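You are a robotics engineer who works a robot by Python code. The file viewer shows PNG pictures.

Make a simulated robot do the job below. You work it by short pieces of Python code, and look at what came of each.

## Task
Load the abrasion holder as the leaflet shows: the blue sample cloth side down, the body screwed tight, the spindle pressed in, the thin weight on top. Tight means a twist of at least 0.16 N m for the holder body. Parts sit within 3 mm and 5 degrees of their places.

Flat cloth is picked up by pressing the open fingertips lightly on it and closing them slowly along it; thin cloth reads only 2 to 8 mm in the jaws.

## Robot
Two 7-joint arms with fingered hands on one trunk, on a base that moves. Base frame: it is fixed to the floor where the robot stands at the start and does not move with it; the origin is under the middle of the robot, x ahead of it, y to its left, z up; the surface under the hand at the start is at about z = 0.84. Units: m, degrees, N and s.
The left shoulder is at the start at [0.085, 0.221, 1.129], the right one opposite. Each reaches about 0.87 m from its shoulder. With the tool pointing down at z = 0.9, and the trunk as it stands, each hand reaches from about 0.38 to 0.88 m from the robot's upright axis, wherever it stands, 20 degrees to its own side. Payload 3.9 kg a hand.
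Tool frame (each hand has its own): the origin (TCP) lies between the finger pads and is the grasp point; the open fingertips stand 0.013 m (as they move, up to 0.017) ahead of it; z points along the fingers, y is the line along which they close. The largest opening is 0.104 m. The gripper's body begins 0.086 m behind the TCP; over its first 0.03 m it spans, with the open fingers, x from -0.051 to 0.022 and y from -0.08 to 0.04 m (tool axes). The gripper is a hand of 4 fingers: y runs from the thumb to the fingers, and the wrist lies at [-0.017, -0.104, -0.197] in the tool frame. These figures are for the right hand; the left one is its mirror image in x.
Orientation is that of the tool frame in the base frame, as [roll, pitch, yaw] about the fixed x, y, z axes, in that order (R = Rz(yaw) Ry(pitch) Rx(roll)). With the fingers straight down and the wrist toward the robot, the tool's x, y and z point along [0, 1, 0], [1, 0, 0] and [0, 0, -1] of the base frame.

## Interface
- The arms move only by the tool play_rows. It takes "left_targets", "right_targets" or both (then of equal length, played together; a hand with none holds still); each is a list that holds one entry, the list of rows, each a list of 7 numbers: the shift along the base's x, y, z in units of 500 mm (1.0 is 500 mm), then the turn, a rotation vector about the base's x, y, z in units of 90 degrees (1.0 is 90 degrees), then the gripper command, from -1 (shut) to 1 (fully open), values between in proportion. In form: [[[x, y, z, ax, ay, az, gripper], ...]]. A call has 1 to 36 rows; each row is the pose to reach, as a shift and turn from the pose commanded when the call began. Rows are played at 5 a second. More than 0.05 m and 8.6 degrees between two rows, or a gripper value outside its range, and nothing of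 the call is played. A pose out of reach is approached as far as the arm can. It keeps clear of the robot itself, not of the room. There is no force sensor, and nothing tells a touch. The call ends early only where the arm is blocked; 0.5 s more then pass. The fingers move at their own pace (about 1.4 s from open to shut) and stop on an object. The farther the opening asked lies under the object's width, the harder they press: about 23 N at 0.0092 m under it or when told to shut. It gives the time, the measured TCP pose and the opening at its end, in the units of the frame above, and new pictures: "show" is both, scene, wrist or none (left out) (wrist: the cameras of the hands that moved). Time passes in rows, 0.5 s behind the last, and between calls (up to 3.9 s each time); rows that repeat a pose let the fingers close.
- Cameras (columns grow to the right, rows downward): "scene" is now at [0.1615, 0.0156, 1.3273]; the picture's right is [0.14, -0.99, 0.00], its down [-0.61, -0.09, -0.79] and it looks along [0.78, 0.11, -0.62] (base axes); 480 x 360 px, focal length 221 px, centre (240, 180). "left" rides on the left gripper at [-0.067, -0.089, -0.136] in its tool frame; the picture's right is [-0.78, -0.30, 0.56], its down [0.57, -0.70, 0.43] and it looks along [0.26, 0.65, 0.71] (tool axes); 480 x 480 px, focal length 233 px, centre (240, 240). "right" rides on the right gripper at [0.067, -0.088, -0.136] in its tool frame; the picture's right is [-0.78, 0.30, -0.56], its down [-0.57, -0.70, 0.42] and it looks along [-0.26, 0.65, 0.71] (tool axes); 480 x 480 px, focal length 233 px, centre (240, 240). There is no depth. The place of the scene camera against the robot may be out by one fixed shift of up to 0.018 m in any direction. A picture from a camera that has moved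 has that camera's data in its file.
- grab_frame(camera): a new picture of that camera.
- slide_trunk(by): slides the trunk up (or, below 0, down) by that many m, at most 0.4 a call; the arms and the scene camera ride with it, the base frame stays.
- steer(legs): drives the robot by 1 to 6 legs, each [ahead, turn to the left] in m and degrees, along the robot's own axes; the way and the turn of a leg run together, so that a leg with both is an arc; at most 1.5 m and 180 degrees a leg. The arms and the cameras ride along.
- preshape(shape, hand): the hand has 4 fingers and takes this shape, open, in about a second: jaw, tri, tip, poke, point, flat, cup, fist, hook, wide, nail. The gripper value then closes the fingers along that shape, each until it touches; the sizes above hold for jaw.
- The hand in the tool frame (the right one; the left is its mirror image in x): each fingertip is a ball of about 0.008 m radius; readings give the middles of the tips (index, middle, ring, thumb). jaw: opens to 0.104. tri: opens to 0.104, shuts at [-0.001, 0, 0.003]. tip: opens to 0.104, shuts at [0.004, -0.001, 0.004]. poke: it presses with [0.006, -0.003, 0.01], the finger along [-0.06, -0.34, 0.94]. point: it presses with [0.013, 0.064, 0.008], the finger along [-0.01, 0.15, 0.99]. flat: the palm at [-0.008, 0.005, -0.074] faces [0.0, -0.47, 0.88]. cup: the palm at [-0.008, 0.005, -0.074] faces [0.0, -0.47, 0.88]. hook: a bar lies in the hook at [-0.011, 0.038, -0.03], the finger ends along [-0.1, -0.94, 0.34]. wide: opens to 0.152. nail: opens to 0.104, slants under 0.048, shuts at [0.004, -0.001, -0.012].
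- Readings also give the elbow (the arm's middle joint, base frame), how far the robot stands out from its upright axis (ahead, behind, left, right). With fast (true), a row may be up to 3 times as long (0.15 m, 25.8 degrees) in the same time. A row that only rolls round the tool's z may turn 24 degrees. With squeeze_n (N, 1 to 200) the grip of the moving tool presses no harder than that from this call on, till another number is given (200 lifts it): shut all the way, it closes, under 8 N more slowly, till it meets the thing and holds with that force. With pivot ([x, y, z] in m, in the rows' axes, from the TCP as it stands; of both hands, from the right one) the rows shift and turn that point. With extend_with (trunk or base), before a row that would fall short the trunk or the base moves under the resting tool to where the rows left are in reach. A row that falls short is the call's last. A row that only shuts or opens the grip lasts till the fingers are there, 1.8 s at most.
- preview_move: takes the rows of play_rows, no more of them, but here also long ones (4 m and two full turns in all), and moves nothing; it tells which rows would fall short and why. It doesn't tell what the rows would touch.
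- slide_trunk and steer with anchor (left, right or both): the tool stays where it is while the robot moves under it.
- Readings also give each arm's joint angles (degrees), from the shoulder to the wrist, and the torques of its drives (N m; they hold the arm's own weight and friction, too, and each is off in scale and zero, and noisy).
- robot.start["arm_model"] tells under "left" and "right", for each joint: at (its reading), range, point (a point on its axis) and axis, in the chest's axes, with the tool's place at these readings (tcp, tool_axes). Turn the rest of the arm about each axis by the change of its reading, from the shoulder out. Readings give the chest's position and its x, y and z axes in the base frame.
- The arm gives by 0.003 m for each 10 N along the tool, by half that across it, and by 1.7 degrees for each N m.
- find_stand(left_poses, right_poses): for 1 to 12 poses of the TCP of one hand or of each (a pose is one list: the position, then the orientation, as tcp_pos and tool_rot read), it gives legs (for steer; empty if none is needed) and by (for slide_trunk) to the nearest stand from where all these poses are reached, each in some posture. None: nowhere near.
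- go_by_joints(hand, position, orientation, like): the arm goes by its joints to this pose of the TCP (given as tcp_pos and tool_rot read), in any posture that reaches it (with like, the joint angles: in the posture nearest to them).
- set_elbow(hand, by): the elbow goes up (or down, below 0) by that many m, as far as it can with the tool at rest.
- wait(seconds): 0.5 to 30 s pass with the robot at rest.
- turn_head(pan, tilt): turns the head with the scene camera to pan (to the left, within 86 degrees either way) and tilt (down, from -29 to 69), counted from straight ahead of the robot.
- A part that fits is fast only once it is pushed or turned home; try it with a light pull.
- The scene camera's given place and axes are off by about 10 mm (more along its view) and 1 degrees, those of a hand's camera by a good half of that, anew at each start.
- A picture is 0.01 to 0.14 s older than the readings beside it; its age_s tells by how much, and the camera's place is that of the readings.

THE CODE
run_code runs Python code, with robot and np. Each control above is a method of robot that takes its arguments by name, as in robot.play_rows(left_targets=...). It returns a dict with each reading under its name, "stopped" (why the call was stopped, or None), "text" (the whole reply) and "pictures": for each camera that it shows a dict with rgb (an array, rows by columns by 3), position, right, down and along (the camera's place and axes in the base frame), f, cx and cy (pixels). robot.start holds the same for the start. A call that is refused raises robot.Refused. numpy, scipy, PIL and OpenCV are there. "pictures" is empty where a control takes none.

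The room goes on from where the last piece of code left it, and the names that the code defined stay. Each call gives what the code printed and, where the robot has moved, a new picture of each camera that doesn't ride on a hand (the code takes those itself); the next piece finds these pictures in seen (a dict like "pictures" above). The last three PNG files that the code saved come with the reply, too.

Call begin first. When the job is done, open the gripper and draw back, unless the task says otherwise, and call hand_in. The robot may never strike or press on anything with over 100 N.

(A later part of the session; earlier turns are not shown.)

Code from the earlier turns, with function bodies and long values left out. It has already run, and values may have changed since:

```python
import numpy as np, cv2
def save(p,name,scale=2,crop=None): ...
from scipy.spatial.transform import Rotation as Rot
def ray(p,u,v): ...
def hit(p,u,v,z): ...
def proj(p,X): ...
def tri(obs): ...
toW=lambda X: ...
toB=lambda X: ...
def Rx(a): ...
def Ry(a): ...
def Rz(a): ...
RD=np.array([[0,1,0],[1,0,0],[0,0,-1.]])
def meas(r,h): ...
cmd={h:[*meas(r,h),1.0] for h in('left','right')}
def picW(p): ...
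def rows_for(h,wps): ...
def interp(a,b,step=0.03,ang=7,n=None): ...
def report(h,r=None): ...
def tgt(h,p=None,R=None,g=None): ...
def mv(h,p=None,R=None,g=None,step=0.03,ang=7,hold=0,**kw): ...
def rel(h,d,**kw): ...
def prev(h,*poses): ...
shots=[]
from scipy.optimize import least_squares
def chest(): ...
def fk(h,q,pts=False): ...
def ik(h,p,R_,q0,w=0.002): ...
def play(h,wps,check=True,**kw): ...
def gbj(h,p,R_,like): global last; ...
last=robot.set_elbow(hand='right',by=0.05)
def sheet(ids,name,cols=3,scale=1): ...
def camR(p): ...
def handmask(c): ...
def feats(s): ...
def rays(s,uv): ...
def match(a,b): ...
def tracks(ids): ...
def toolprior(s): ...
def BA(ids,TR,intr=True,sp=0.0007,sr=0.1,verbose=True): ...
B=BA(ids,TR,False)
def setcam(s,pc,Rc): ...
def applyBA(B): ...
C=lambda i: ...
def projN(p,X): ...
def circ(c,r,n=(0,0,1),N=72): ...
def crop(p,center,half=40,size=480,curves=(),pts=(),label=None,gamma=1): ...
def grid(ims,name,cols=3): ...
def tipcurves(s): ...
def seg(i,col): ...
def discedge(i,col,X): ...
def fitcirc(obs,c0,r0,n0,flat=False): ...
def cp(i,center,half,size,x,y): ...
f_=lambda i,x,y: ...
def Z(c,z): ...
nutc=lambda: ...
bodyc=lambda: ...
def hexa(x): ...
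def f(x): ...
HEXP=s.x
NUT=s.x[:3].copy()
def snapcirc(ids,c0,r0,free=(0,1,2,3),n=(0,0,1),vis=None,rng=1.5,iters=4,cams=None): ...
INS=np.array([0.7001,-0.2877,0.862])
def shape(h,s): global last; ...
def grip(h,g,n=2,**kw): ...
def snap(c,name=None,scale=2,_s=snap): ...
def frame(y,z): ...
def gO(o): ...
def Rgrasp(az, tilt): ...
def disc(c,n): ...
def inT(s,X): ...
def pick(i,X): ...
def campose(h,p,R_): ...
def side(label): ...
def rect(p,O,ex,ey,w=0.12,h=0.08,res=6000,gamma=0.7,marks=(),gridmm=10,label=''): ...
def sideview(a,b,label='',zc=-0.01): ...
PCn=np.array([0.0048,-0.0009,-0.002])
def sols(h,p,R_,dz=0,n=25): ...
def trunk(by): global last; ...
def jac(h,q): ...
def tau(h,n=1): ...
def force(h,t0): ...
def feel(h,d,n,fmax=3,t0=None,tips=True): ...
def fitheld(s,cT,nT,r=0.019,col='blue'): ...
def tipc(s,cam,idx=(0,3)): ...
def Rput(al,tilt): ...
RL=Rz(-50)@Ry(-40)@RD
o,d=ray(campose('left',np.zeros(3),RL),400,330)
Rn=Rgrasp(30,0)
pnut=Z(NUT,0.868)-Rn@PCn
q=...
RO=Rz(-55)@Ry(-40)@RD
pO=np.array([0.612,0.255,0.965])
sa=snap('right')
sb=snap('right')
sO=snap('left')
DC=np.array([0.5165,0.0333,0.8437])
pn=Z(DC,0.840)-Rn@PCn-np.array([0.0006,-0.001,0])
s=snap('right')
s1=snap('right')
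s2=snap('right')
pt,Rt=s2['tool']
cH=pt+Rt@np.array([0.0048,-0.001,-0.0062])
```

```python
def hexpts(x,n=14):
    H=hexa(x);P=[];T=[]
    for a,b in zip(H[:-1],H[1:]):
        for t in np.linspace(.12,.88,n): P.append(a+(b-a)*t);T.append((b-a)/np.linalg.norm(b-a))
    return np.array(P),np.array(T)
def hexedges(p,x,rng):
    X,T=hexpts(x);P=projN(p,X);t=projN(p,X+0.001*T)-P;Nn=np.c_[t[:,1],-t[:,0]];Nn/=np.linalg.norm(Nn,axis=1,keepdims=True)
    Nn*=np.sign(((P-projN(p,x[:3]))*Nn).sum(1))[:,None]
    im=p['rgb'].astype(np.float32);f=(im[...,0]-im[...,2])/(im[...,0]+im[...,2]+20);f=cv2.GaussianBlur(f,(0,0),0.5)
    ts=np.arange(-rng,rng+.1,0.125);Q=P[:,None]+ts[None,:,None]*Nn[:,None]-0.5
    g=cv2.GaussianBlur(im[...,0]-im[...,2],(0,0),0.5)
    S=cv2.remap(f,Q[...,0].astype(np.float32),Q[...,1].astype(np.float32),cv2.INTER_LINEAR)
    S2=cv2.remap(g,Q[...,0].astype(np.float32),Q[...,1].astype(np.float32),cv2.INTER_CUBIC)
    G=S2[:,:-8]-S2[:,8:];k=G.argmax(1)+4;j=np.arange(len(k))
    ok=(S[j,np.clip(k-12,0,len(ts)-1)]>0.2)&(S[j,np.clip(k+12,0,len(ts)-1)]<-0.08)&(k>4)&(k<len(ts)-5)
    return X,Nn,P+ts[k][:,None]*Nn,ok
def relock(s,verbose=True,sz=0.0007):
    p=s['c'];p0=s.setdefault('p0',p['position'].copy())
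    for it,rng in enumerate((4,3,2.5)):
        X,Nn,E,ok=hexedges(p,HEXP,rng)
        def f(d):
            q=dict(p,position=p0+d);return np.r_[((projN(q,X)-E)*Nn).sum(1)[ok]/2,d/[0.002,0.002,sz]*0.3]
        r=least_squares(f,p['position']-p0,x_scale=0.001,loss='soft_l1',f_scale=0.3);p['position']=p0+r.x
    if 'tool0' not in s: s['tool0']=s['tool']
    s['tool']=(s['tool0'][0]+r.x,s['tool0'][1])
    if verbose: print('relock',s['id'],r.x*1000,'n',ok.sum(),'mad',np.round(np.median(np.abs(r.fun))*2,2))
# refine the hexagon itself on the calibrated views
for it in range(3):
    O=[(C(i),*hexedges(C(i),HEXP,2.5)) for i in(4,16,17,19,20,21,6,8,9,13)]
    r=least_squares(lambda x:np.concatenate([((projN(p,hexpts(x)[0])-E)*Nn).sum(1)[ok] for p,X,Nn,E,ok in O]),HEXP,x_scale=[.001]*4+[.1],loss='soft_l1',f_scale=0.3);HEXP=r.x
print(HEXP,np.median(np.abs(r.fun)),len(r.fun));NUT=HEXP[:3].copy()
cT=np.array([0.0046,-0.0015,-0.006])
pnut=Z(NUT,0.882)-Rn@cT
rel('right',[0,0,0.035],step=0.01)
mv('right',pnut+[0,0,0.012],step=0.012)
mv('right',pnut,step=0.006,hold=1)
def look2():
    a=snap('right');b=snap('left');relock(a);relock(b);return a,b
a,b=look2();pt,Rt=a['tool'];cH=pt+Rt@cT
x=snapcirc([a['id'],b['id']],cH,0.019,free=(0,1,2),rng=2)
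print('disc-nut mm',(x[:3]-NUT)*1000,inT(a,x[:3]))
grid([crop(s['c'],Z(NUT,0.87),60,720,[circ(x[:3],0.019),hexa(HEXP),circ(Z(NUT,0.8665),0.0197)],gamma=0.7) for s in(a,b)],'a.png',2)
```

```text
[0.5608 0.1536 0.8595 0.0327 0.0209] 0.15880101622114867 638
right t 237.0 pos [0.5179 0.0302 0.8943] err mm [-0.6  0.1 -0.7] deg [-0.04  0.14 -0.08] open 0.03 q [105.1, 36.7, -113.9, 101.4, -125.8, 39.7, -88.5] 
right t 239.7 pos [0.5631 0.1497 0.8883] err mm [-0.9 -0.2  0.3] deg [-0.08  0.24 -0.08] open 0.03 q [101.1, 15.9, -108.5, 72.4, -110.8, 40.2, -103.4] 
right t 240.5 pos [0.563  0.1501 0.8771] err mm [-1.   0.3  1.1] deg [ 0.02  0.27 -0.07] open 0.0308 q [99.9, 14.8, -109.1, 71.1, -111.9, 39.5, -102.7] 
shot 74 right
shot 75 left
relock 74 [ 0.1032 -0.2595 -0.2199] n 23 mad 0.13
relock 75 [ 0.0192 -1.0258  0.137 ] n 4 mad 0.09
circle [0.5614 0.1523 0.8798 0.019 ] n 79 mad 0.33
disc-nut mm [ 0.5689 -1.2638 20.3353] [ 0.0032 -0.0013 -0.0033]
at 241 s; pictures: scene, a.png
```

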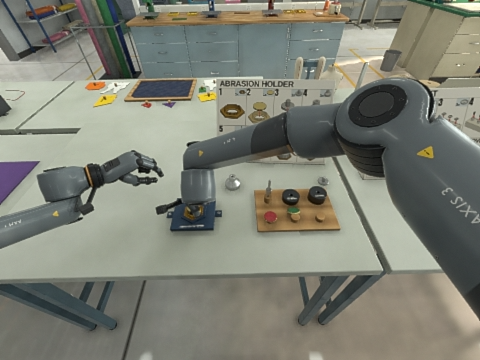

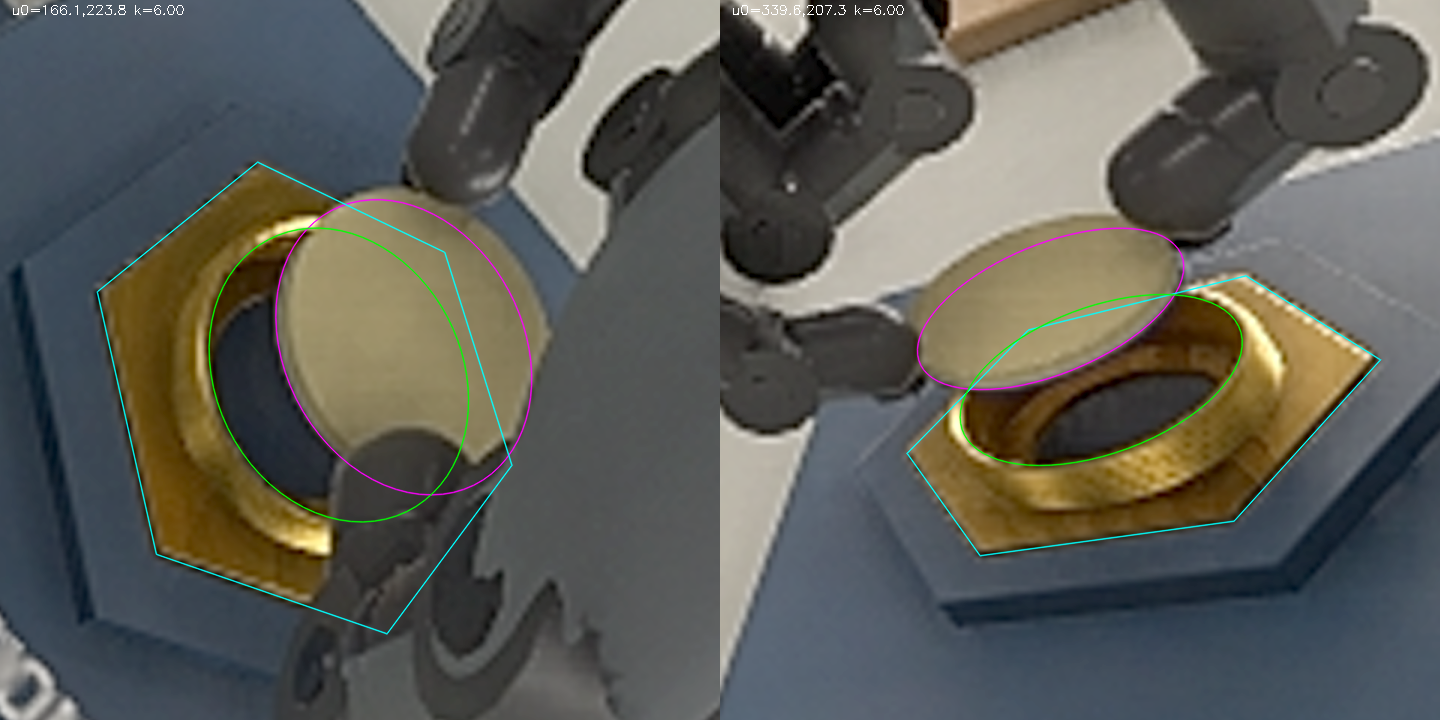

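```python
def hexedges(p,x,rng):
    X,T=hexpts(x);P=projN(p,X);t=projN(p,X+0.001*T)-P;Nn=np.c_[t[:,1],-t[:,0]];Nn/=np.linalg.norm(Nn,axis=1,keepdims=True)
    Nn*=np.sign(((P-projN(p,x[:3]))*Nn).sum(1))[:,None]
    im=p['rgb'].astype(np.float32);f=(im[...,0]-im[...,2])/(im[...,0]+im[...,2]+20);f=cv2.GaussianBlur(f,(0,0),0.5)
    ts=np.arange(-rng-1.5,rng+1.6,0.125);Q=(P[:,None]+ts[None,:,None]*Nn[:,None]-0.5).astype(np.float32)
    g=cv2.GaussianBlur(im[...,0]-im[...,2],(0,0),0.5)
    S=cv2.remap(f,Q[...,0],Q[...,1],cv2.INTER_LINEAR);S2=cv2.remap(g,Q[...,0],Q[...,1],cv2.INTER_CUBIC)
    G=S2[:,8:-16]-S2[:,16:-8];k=G.argmax(1)+12;j=np.arange(len(k))
    ok=(S[j,k-12]>0.33)&(S[j,k+12]<-0.02)&(k>12)&(k<len(ts)-13)
    return X,Nn,P+ts[k][:,None]*Nn,ok
relock(a);relock(b)
def fitcyl(pts,c0,r,t,n0=(0,0,1),tilt=True):
    def nn(x): return Rot.from_rotvec([x[3],x[4],0]).apply(n0) if tilt else np.array(n0,float)
    def f(x):
        o=[];n=nn(x)
        for p,uv in pts:
            P=projN(p,np.r_[circ(x[:3]+n*t/2,r,n,90),circ(x[:3]-n*t/2,r,n,90)]);H=cv2.convexHull(P.astype(np.float32),returnPoints=False)[:,0];H=P[H]
            d=np.roll(H,-1,0)-H;N=np.c_[d[:,1],-d[:,0]]/np.linalg.norm(d,axis=1,keepdims=True);N*=np.sign(((H-H.mean(0))*N).sum(1))[:,None]
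            o.append(((uv[:,None]-H)*N).sum(2).max(1))
        return np.concatenate(o)
    s=least_squares(f,np.r_[c0,0,0],x_scale=[.001]*3+[.05]*2,loss='soft_l1',f_scale=0.4,diff_step=None)
    print('cyl',s.x[:3],'n',nn(s.x),'mad',np.median(np.abs(s.fun)));return s.x[:3],nn(s.x)
def clicks(s,u0,k,pts,size=720): return (s['c'],np.array([[u0[0]+(x%size+.5)/k,u0[1]+(y%size+.5)/k] for x,y in pts]))
cD,nD=fitcyl([clicks(a,(166.1,223.8),6,[(400,186),(350,199),(310,230),(283,275),(276,320),(287,380),(310,425),(335,455),(490,218),(525,268),(546,318)]),
 clicks(b,(339.6,207.3),6,[(908,322),(930,281),(980,243),(1040,219),(1100,213),(1183,272),(1150,316),(1080,362),(1000,388),(950,385),(920,362)])],cH,0.019,0.004)
print((cD-NUT)*1000,inT(a,cD),a['tool'][1].T@nD,a['tips'])
grid([crop(s['c'],Z(NUT,0.87),60,720,disc(cD,nD)+[hexa(HEXP),circ(Z(NUT,0.8665),0.0197)],gamma=0.7) for s in(a,b)],'a.png',2)
```

```text
relock 74 [-0.0972 -0.2554 -0.0443] n 34 mad 0.1
relock 75 [-0.2707 -0.8886  0.03  ] n 23 mad 0.07
cyl [0.5616 0.152  0.8816] n [-0.0336 -0.0181  0.9993] mad 0.22135427482323144
[ 0.7776 -1.5726 22.1186] [ 0.0027 -0.001  -0.005 ] [ 0.0015 -0.0112 -0.9999] [[0.0091, 0.0223, -0.0119], [-0.0109, -0.0032, -0.055], [-0.0295, -0.0053, -0.0634], [-0.0002, -0.0244, -0.0131]]
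at 241 s; pictures: a.png
```

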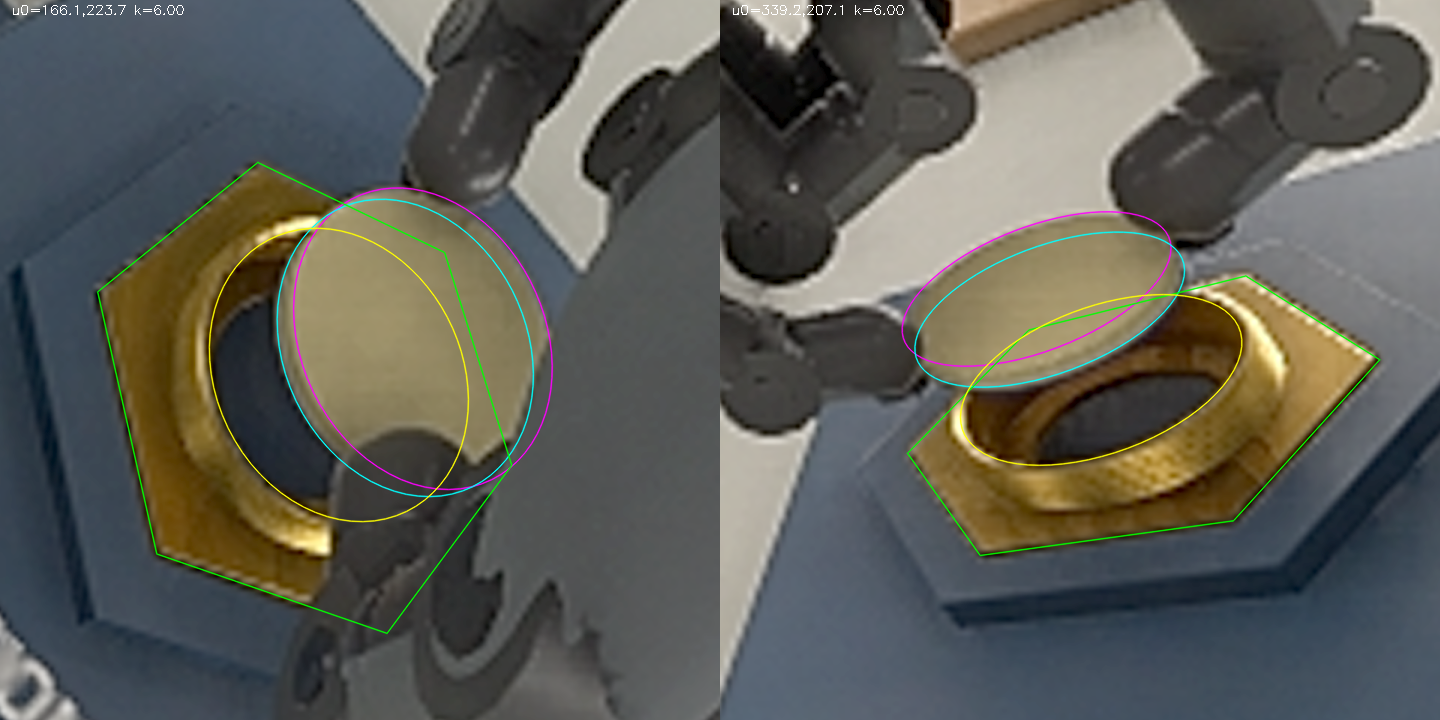

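```python
dT=inT(a,cD);nT=a['tool'][1].T@nD
rel('right',[-0.0008,0.0016,-0.009],step=0.004,hold=1)
a,b=look2()
def silfit(ss,c0,r,t,n0,rng=2.0,iters=3,tilt=False,minG=6):
    c0=np.array(c0)
    for it in range(iters):
        pts=[]
        for s in ss:
            p=s['c'];im=cv2.GaussianBlur(p['rgb'].astype(np.float32),(0,0),0.5)
            P=projN(p,np.r_[circ(c0+np.array(n0)*t/2,r,n0,60),circ(c0-np.array(n0)*t/2,r,n0,60)]);H=P[cv2.convexHull(P.astype(np.float32),returnPoints=False)[:,0]]
            d=np.roll(H,-1,0)-np.roll(H,1,0);N=np.c_[d[:,1],-d[:,0]]/np.linalg.norm(d,axis=1,keepdims=True)
            ts=np.arange(-rng-.25,rng+.3,0.125);Q=(H[:,None]+ts[None,:,None]*N[:,None]-0.5).astype(np.float32)
            S=cv2.remap(im,Q[...,0],Q[...,1],cv2.INTER_CUBIC);G=np.linalg.norm(S[:,4:]-S[:,:-4],axis=2);k=G.argmax(1)
            ok=(G.max(1)>minG)&(k>0)&(k<G.shape[1]-1);pts.append((p,(H+ts[2:-2][k][:,None]*N)[ok]))
        c0,n0=fitcyl(pts,c0,r,t,n0,tilt)
    return c0,n0
pt,Rt=a['tool'];cD,nD=silfit([a,b],pt+Rt@dT,0.019,0.004,Rt@nT,rng=1.5)
print((pt+Rt@dT-NUT)*1000,(cD-NUT)*1000,inT(a,cD))
grid([crop(s['c'],Z(NUT,0.87),50,720,disc(cD,nD)+[hexa(HEXP),circ(Z(NUT,0.8665),0.0197)],gamma=0.7) for s in(a,b)],'a.png',2)
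```

```text
right t 241.5 pos [0.5622 0.1514 0.8661] err mm [-1.  -0.1 -0.9] deg [ 0.02  0.27 -0.07] open 0.0308 q [99.1, 13.8, -109.5, 70.3, -112.9, 39.3, -101.9] 
shot 76 right
shot 77 left
relock 76 [-0.1483 -0.2375  0.146 ] n 35 mad 0.13
relock 77 [-0.2651 -0.9201  0.1811] n 23 mad 0.14
cyl [0.5603 0.1532 0.8721] n [-0.0344 -0.0176  0.9993] mad 0.31492769742711685
cyl [0.5603 0.1532 0.8721] n [-0.0344 -0.0176  0.9993] mad 0.2646638419605752
cyl [0.5601 0.1532 0.8723] n [-0.0344 -0.0176  0.9993] mad 0.27505951975413473
[-0.4316 -0.1957 12.51  ] [-0.685  -0.3469 12.7834] [ 0.0027 -0.0013 -0.0052]
at 242 s; pictures: scene, a.png
```

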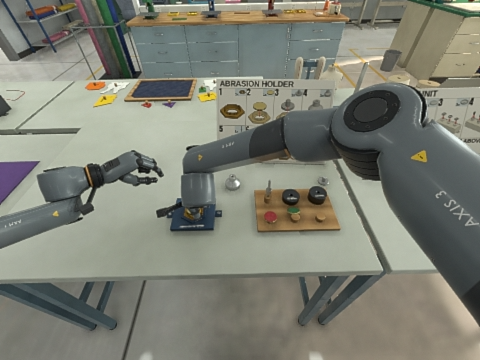

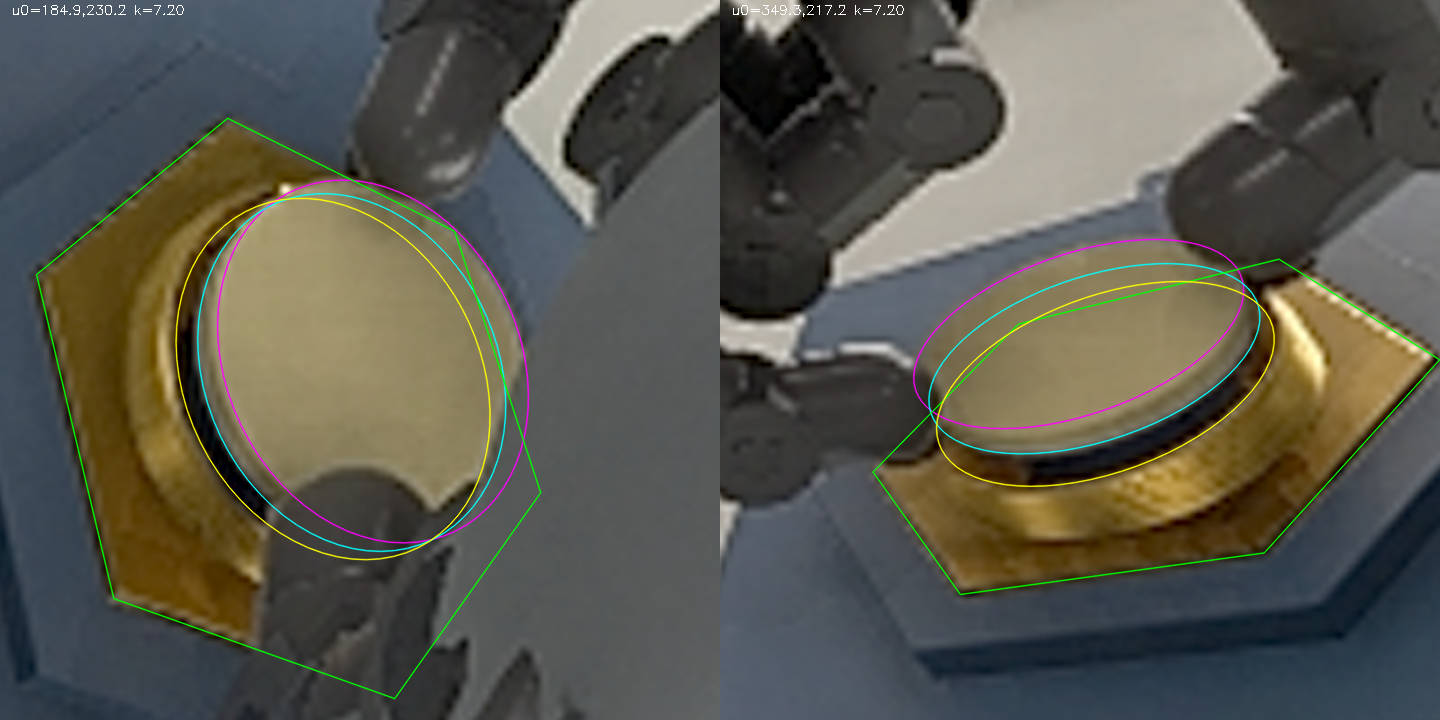

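```python
rel('right',[0.0005,0.0003,-0.0022],hold=1)
a,b=look2();pt,Rt=a['tool'];cD,nD=silfit([a,b],pt+Rt@dT,0.019,0.004,Rt@nT,rng=1.5,iters=2);print((cD-NUT)*1000)
if np.linalg.norm((cD-NUT)[:2])<0.0007:
    grip('right',gO(0.042),n=3)
    rel('right',[0,0,0.03],step=0.01,hold=1)
    a,b=look2()
    cD=Z(NUT,0.858);nD=np.array([0,0,1.])
grid([crop(s['c'],Z(NUT,0.865),50,720,[circ(cD+0.002*nD,0.019,nD)],gamma=0.7) for s in(a,b)],'a.png',2)
```

```text
right t 242.2 pos [0.563  0.1529 0.8638] err mm [-0.6  1.1 -1. ] deg [-0.08  0.24  0.02] open 0.0308 q [98.8, 13.5, -109.5, 69.8, -112.9, 39.1, -102.0] 
shot 78 right
shot 79 left
relock 78 [-0.1426 -1.6178  0.3283] n 38 mad 0.17
relock 79 [-0.2133 -0.9839  0.1408] n 26 mad 0.11
cyl [0.561  0.1535 0.87  ] n [-0.0337 -0.0173  0.9993] mad 0.2843575696657712
cyl [0.5609 0.1535 0.8701] n [-0.0337 -0.0173  0.9993] mad 0.30015364599001454
[ 0.1347 -0.0717 10.6323]
g -0.192 open 0.0412 [[0.0092, 0.0268, -0.0119], [-0.0108, -0.0035, -0.0458], [-0.0301, -0.0065, -0.054], [0.0015, -0.0297, -0.0129]]
right t 244.7 pos [0.5643 0.1516 0.8944] err mm [ 0.6 -0.2 -0.4] deg [-0.04  0.14 -0.08] open 0.0412 q [101.7, 16.3, -108.0, 72.9, -110.3, 40.7, -103.8] 
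shot 80 right
shot 81 left
relock 80 [-1.1573 -1.078   0.5647] n 66 mad 0.2
relock 81 [ 2.4795 -5.1723 -4.066 ] n 48 mad 0.51
at 245 s; pictures: scene, a.png
```

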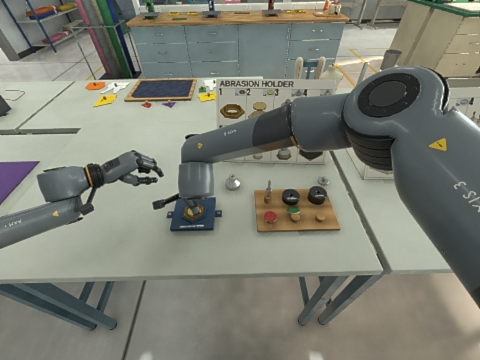

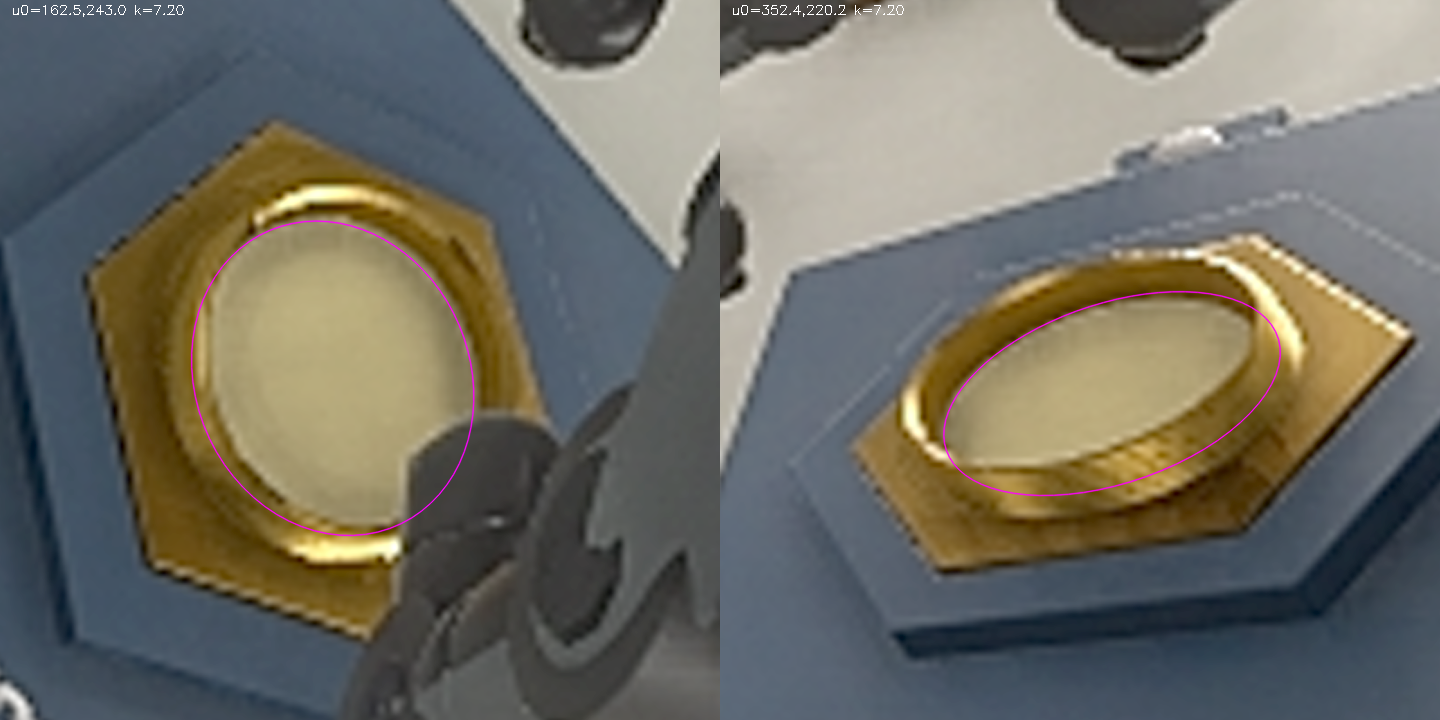

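```python
OBS=shots[79]['c']['position'].copy()
Xl=B['X'];m=(Xl[:,0]>0.72)&(Xl[:,0]<0.95)&(Xl[:,1]>-0.33)&(Xl[:,1]<0.1)&(Xl[:,2]>0.85)&(Xl[:,2]<1.15)
A_=np.c_[np.ones(m.sum()),Xl[m,1],Xl[m,2]-0.84];co=np.linalg.lstsq(A_,Xl[m,0],rcond=None)[0];print('leaflet x=',co)
mv('right',[0.55,0.10,1.00])
shape('right','tri')
Ri=Rz(25)@RD
cI=np.array([-0.0008,-0.001,0.0035])
pi_=Z(INS,0.858)-Ri@cI
mv('right',[0.60,-0.15,1.02],Ri,g=gO(0.030))
mv('right',pi_+[-0.02,0,0.12],Ri,hold=1);sa=snap('right')
mv('right',pi_+[0,0,0.035],Ri,step=0.02,hold=1);sb=snap('right')
print(last['right_fingertips'])
for s in(sa,sb):
    print((s['tool'][0]-s['cmd'][0])*1000);snapcirc([s['id']],Z(INS,0.845),0.0186,free=(0,1),rng=2.5)
grid([crop(s['c'],INS,70,560,[circ(Z(INS,0.845),0.0186),circ(INS,0.006)]+tipcurves(s)) for s in(sa,sb)],'a.png',2)
```

```text
leaflet x= [0.8029 0.0664 0.575 ]
right t 246.0 pos [0.5507 0.1    0.9989] err mm [ 0.7 -0.  -1.1] deg [-0.04  0.14 -0.08] open 0.0412 q [112.0, 33.6, -106.2, 90.0, -102.5, 43.7, -108.7] 
right t 249.4 pos [ 0.5987 -0.1496  1.0209] err mm [-1.3  0.4  0.9] deg [-0.05 -0.13  0.2 ] open 0.0297 q [102.0, 73.3, -109.5, 97.3, -82.1, 33.2, -161.6] 
right hand would fall short: row 3, 4, 5, 6, 7 (row 3: joint 7 at its end (1 is at the shoulder); short by 0.018 m and 1.0 degrees; another posture of the arm reaches the last pose; with extend_with the robot looks for a place from which the rows are in reach)
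right fingertips at the last pose, as now bent (base frame): [[0.71, -0.191, 0.978], [0.71, -0.211, 0.978], [0.681, -0.231, 1.036], [0.663, -0.201, 0.978]]
Traceback (most recent call last):
  File "code59", line 11, in <module>
    mv('right',pi_+[-0.02,0,0.12],Ri,hold=1);sa=snap('right')
    ~~^^^^^^^^^^^^^^^^^^^^^^^^^^^^^^^^^^^^^^
  File "code8", line 49, in mv
    return play(h,w,**kw)
  File "code10", line 34, in play
    print(t);raise RuntimeError('preview short')
             ^^^^^^^^^^^^^^^^^^^^^^^^^^^^^^^^^^^
RuntimeError: preview short
at 249 s; pictures: scene
```

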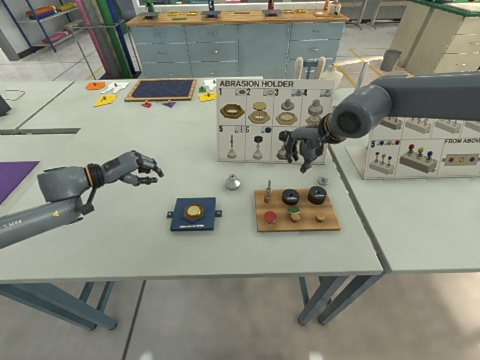

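```python
Ri=Rz(-15)@RD
pi_=Z(INS,0.858)-Ri@cI
mv('right',[0.61,-0.18,1.02],Ri)
mv('right',pi_+[-0.02,0,0.12],Ri,hold=1);sa=snap('right')
mv('right',pi_+[0,0,0.035],Ri,step=0.02,hold=1);sb=snap('right')
print(last['right_fingertips'])
for s in(sa,sb):
    print((s['tool'][0]-s['cmd'][0])*1000);snapcirc([s['id']],Z(INS,0.845),0.0186,free=(0,1),rng=2.5)
grid([crop(s['c'],INS,70,560,[circ(Z(INS,0.845),0.0186),circ(INS,0.006)]+tipcurves(s)) for s in(sa,sb)],'a.png',2)
```

```text
right t 251.0 pos [ 0.6104 -0.1792  1.0199] err mm [ 0.4  0.8 -0.1] deg [ 0.17 -0.15  0.1 ] open 0.0297 q [111.8, 65.8, -116.0, 98.2, -103.5, 51.7, -102.8] 
right t 252.6 pos [ 0.6812 -0.2878  0.9834] err mm [-0.1 -0.6  1.9] deg [ 0.17 -0.15  0.2 ] open 0.0297 q [101.0, 67.2, -117.1, 78.3, -94.0, 39.3, -125.8] 
shot 82 right
right t 254.1 pos [ 0.7024 -0.2874  0.8958] err mm [ 1.1 -0.2 -0.7] deg [ 0.07 -0.12  0.2 ] open 0.0297 q [90.4, 57.4, -116.4, 66.9, -95.9, 32.2, -123.6] 
shot 83 right
[[0.0084, 0.0227, 0.0043], [-0.0109, 0.0229, 0.0042], [-0.0301, -0.0065, -0.054], [-0.0001, -0.0238, 0.0029]]
[ 0.2076 -0.911   1.9741]
circle [ 0.7004 -0.2875  0.845   0.0186] n 59 mad 0.19
[ 0.726  -0.601  -0.0768]
circle [ 0.7    -0.2886  0.845   0.0186] n 50 mad 0.43
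at 254 s; pictures: scene, a.png
```

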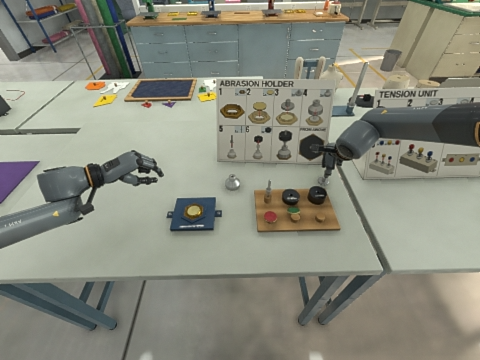

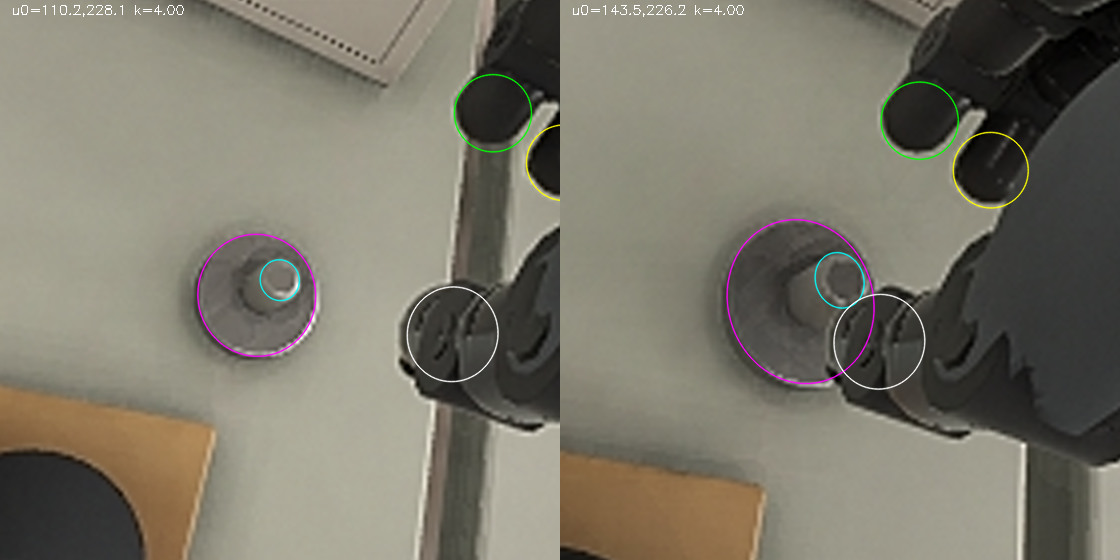

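```python
INS=np.array([0.7001,-0.2881,0.862]);cI=np.array([-0.001,0.0018,0.0036])
pi_=Z(INS,0.8575)-Ri@cI-np.array([0.0007,-0.0005,0])
mv('right',pi_,Ri,step=0.01,hold=1);s0=snap('right')
x=snapcirc([s0['id']],Z(INS,0.845),0.0186,free=(0,1),rng=2.5);print(inT(s0,Z(x,0.8575)))
grip('right',gO(0.018))
grip('right',-1,n=2,squeeze_n=8);s1=snap('right')
rel('right',[0,0,0.025],step=0.008,hold=1);s2=snap('right');print(last['right_fingertips'])
X2=Z(INS,0.870)
grid([crop(s0['c'],INS,55,480,[circ(Z(INS,0.845),0.0186),circ(INS,0.006)],gamma=0.7),crop(s1['c'],INS,55,480,[circ(Z(INS,0.845),0.0186),circ(INS,0.006)],gamma=0.7),crop(s2['c'],X2,55,480,[circ(X2,0.0186)],gamma=0.7)],'a.png',3)
```

```text
right t 255.4 pos [ 0.6963 -0.285   0.8615] err mm [-1.6  1.2  0.4] deg [ 0.07 -0.12  0.2 ] open 0.0297 q [88.9, 54.3, -119.6, 65.1, -97.2, 28.9, -119.8] 
shot 84 right
circle [ 0.6996 -0.2879  0.845   0.0186] n 48 mad 0.27
[-0.0021  0.0032  0.0036]
g -0.654 open 0.0168 [[0.0081, 0.0171, 0.0039], [-0.0107, 0.0172, 0.0043], [-0.0301, -0.0065, -0.054], [-0.0001, -0.0189, 0.0034]]
g -1 open 0.0047 [[0.007, 0.0094, 0.0038], [-0.0106, 0.0099, 0.003], [-0.0305, -0.0069, -0.0601], [0.0006, -0.0108, 0.0035]]
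shot 85 right
right t 259.1 pos [ 0.6977 -0.2859  0.8848] err mm [-0.3  0.3 -1.3] deg [ 0.07 -0.12  0.2 ] open 0.0047 q [91.3, 56.7, -119.0, 67.7, -96.3, 30.9, -121.2] 
shot 86 right
[[0.007, 0.0094, 0.0038], [-0.0106, 0.0099, 0.003], [-0.0303, -0.0059, -0.0644], [0.0006, -0.0108, 0.0035]]
at 259 s; pictures: scene, a.png
```

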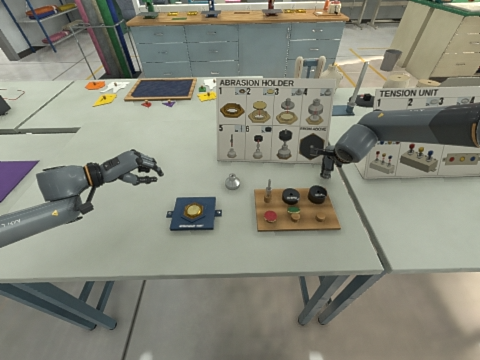

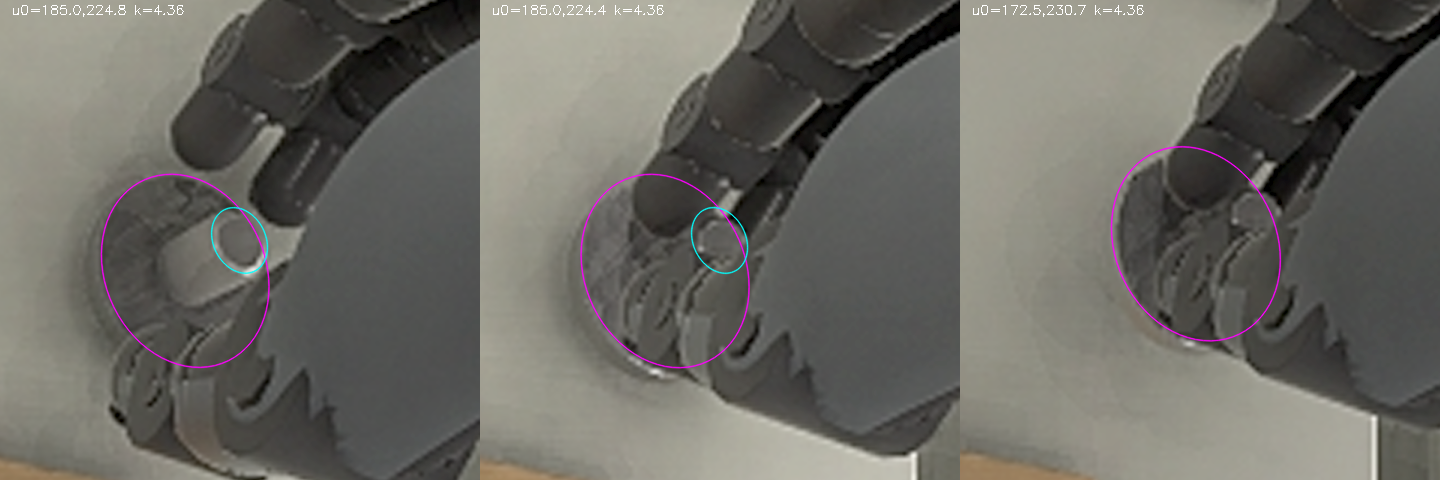

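```python
def look2():
    a=snap('right');b=snap('left');relock(a)
    b['c']['position']=OBS.copy();b['p0']=OBS.copy();relock(b,sz=0.0003);return a,b
mv('right',[0.67,-0.27,1.01],Ri,step=0.02)
Ri2=Rz(18)@RD
mv('right',[0.57,0.02,1.01],Ri2,step=0.025,ang=5)
cT=np.array([-0.001,0.0018,0.0036+0.015])  # middle of the insert's plate in the tool frame
p_=Z(NUT,0.882)-Ri2@cT
mv('right',p_+[0,0,0.03],Ri2,step=0.02)
mv('right',p_,Ri2,step=0.01,hold=1)
a,b=look2();pt,Rt=a['tool'];cH=pt+Rt@cT
def cyl(c,n,r,t): n=np.array(n);return [circ(c+t/2*n,r,n),circ(c-t/2*n,r,n)]
grid([crop(s['c'],Z(NUT,0.875),60,720,cyl(cH,[0,0,1],0.0186,0.005),gamma=0.7) for s in(a,b)],'a.png',2)
grid([crop(s['c'],Z(NUT,0.875),60,720,gamma=0.7) for s in(a,b)],'b.png',2)
```

```text
right t 261.0 pos [ 0.6696 -0.2681  1.0108] err mm [-0.4  1.9  0.8] deg [ 0.07 -0.12  0.2 ] open 0.0047 q [105.1, 68.3, -117.1, 82.6, -94.9, 42.8, -122.9] 
right t 264.2 pos [0.5676 0.0215 1.0111] err mm [-2.4  1.5  1.1] deg [-0.16  0.16  0.1 ] open 0.0047 q [111.0, 46.3, -108.1, 95.4, -99.6, 42.8, -116.6] 
right t 266.2 pos [0.5601 0.1559 0.9315] err mm [1.3 1.9 0.9] deg [-0.19  0.25  0.1 ] open 0.0047 q [105.2, 17.8, -106.0, 73.7, -103.9, 45.1, -106.6] 
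right t 267.3 pos [0.5586 0.1557 0.8998] err mm [-0.2  1.8 -0.8] deg [-0.06  0.19  0.1 ] open 0.0046 q [102.7, 15.3, -107.7, 72.0, -107.0, 43.3, -103.9] 
shot 87 right
shot 88 left
relock 87 [-0.5435 -0.504   0.1451] n 55 mad 0.14
relock 88 [ 0.1027  0.6816 -0.0711] n 28 mad 0.12
at 267 s; pictures: scene, a.png, b.png
```

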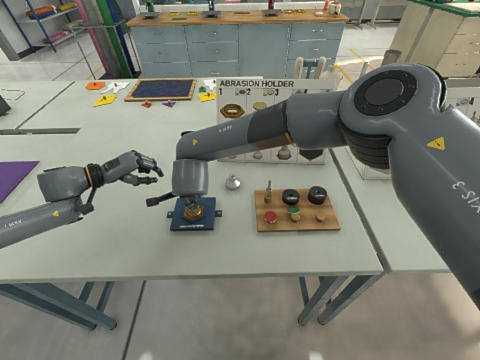

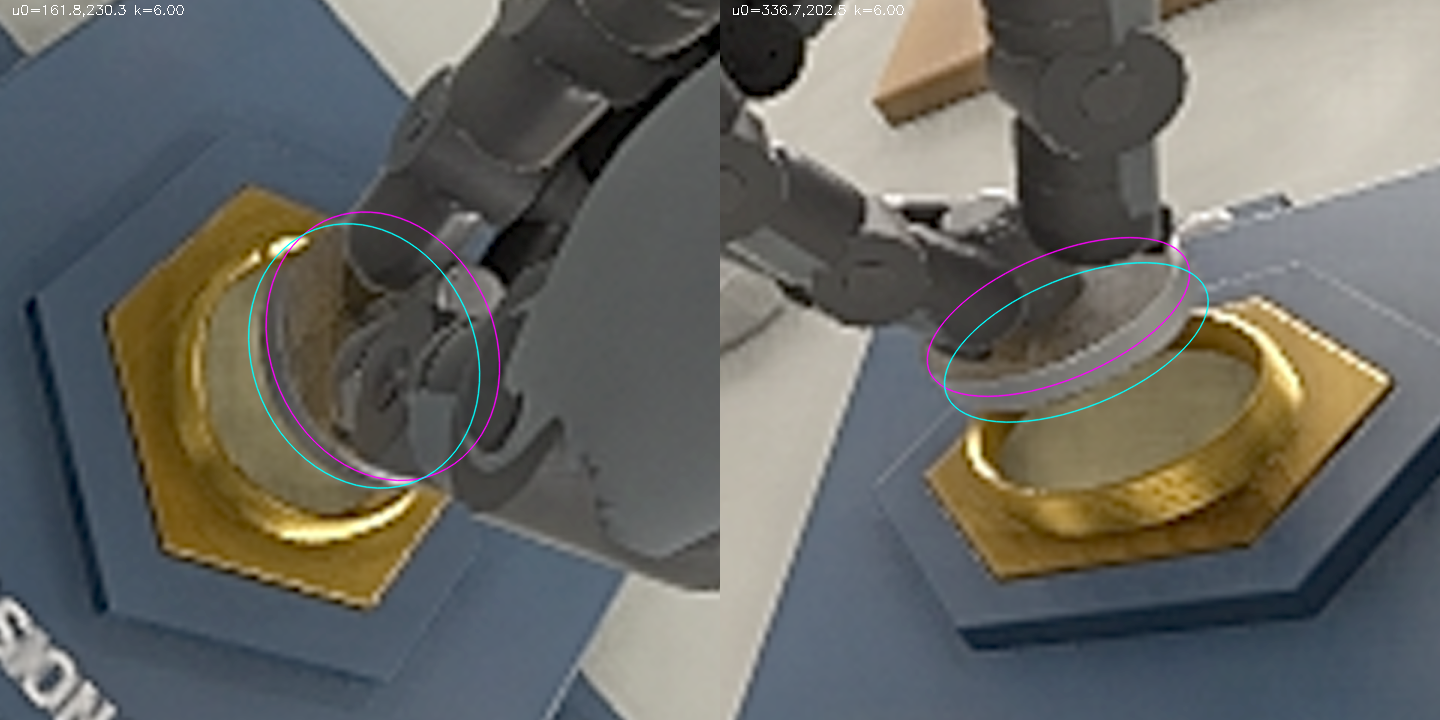

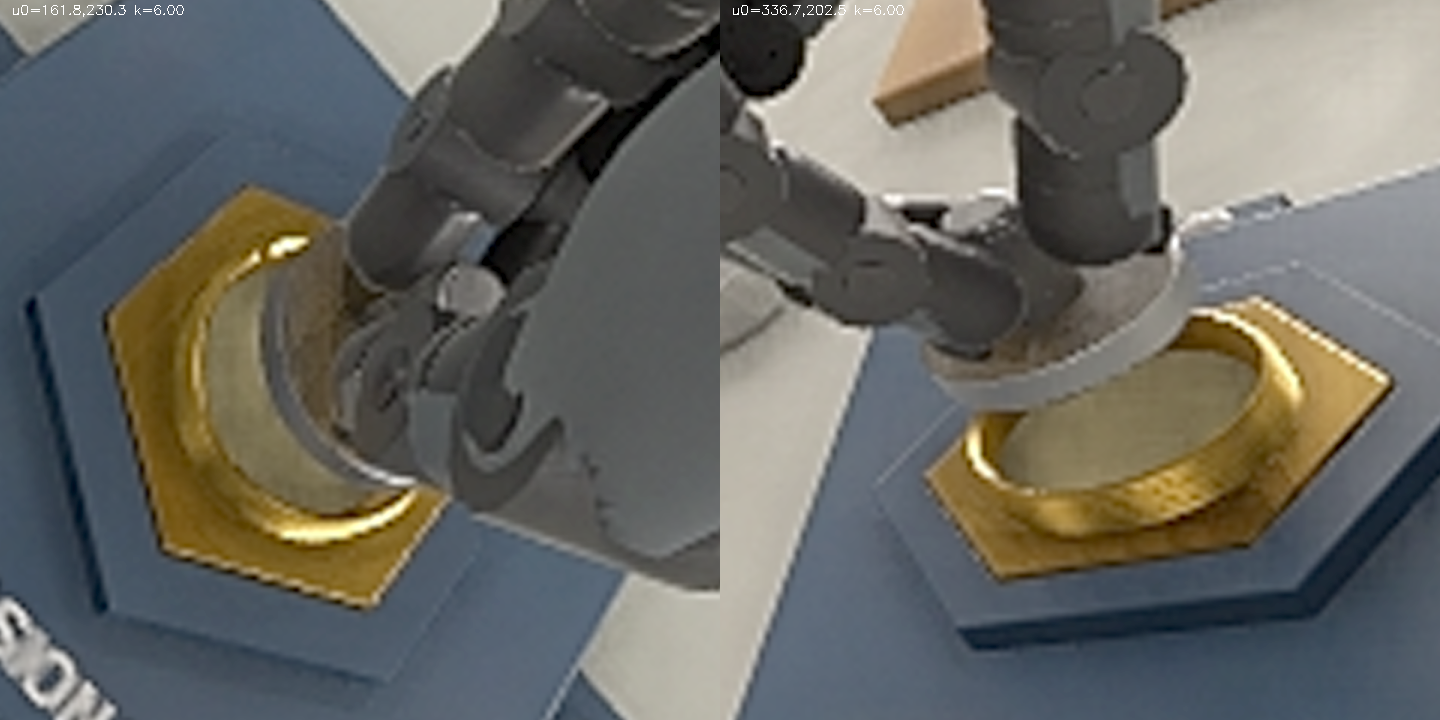

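```python
def fitcyl2(pts,c0,r,t,extra=(),n0=(0,0,1),st=0.2):
    def nn(x): return Rot.from_rotvec([x[3],x[4],0]).apply(n0)
    def f(x):
        o=[];n=nn(x)
        for p,uv in pts:
            P=projN(p,np.r_[circ(x[:3]+n*t/2,r,n,90),circ(x[:3]-n*t/2,r,n,90)]);H=P[cv2.convexHull(P.astype(np.float32),returnPoints=False)[:,0]]
            d=np.roll(H,-1,0)-H;N=np.c_[d[:,1],-d[:,0]]/np.linalg.norm(d,axis=1,keepdims=True);N*=np.sign(((H-H.mean(0))*N).sum(1))[:,None]
            o.append(((uv[:,None]-H)*N).sum(2).max(1))
        for (p,uv),h in extra: o.append((projN(p,x[:3]+n*h)[0]-uv[0])*1.5)
        return np.r_[np.concatenate(o),x[3:]/st*0.3]
    s=least_squares(f,np.r_[c0,0,0],x_scale=[.001]*3+[.05]*2,loss='soft_l1',f_scale=0.4)
    print('cyl',s.x[:3],'n',nn(s.x),'mad',np.median(np.abs(s.fun)),'max',np.abs(s.fun).max());return s.x[:3],nn(s.x)
ua=projN(a['c'],Z(NUT,0.875))[0]-60;ub=projN(b['c'],Z(NUT,0.875))[0]-60
cD,nD=fitcyl2([clicks(a,ua,6,[(325,232),(290,255),(268,280),(259,320),(263,370),(283,420),(320,462),(365,484),(405,485)]),
 clicks(b,ub,6,[(922,350),(935,378),(955,403),(990,411),(1030,409),(1080,393),(1130,368),(1175,335),(1196,295),(1190,262),(1178,238)])],cH,0.0186,0.005,extra=[(clicks(a,ua,6,[(468,290)]),0.0195)])
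print((cD-NUT)*1000,inT(a,cD))
grid([crop(s['c'],Z(NUT,0.875),60,720,cyl(cD,nD,0.0186,0.005)+[circ(cD+0.0195*nD,0.006,nD)],gamma=0.7) for s in(a,b)],'a.png',2)
```

```text
cyl [0.56   0.1536 0.8843] n [0.0363 0.0668 0.9971] mad 0.292498005314314 max 1.1917057818511283
[-0.7688  0.0625 24.8356] [-0.0016  0.0014  0.016 ]
at 267 s; pictures: a.png
```

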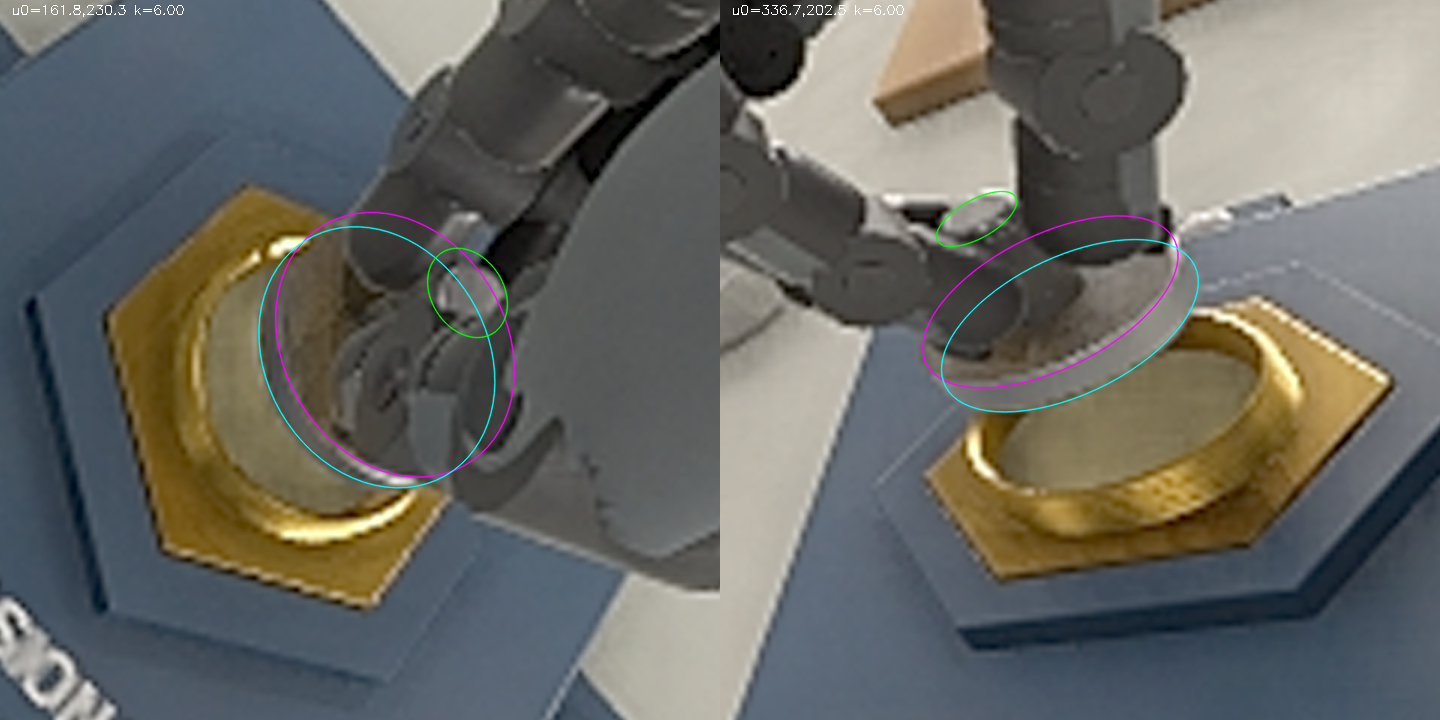

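```python
def align(h,s,c,n,target,frac=1.0):
    """command so that the point c of the held thing (seen in shot s) goes to target with its axis n upright"""
    rv=np.cross(n,[0,0,1.]);dR=Rot.from_rotvec(rv*frac).as_matrix()
    pt,Rt=s['tool'];pnew=np.array(target)-dR@(c-pt)
    return cmd[h][0]+(pnew-pt),dR@cmd[h][1]
dT=inT(a,cD);nT=a['tool'][1].T@nD
p_,R_=align('right',a,cD,nD,Z(NUT,0.8725),0.7)
mv('right',p_,R_,step=0.004,hold=1)
a,b=look2();pt,Rt=a['tool'];cD=pt+Rt@dT;nD=Rt@nT;print((cD-NUT)*1000,nD)
grid([crop(s['c'],Z(NUT,0.87),50,720,cyl(cD,nD,0.0186,0.005)+[circ(Z(NUT,0.867),0.0197)],gamma=0.7) for s in(a,b)],'a.png',2)
```

```text
right t 268.2 pos [0.5586 0.1542 0.8891] err mm [-0.5  1.1  0.3] deg [ 0.13  0.26 -0.03] open 0.0046 q [102.0, 15.7, -108.9, 73.9, -112.4, 40.6, -97.5] 
shot 89 right
shot 90 left
relock 89 [-0.122  -0.3367  0.0871] n 51 mad 0.11
relock 90 [ 0.0328  0.5519 -0.0357] n 25 mad 0.11
[-0.4487 -0.7763 13.2869] [0.0118 0.0188 0.9998]
at 268 s; pictures: scene, a.png
```

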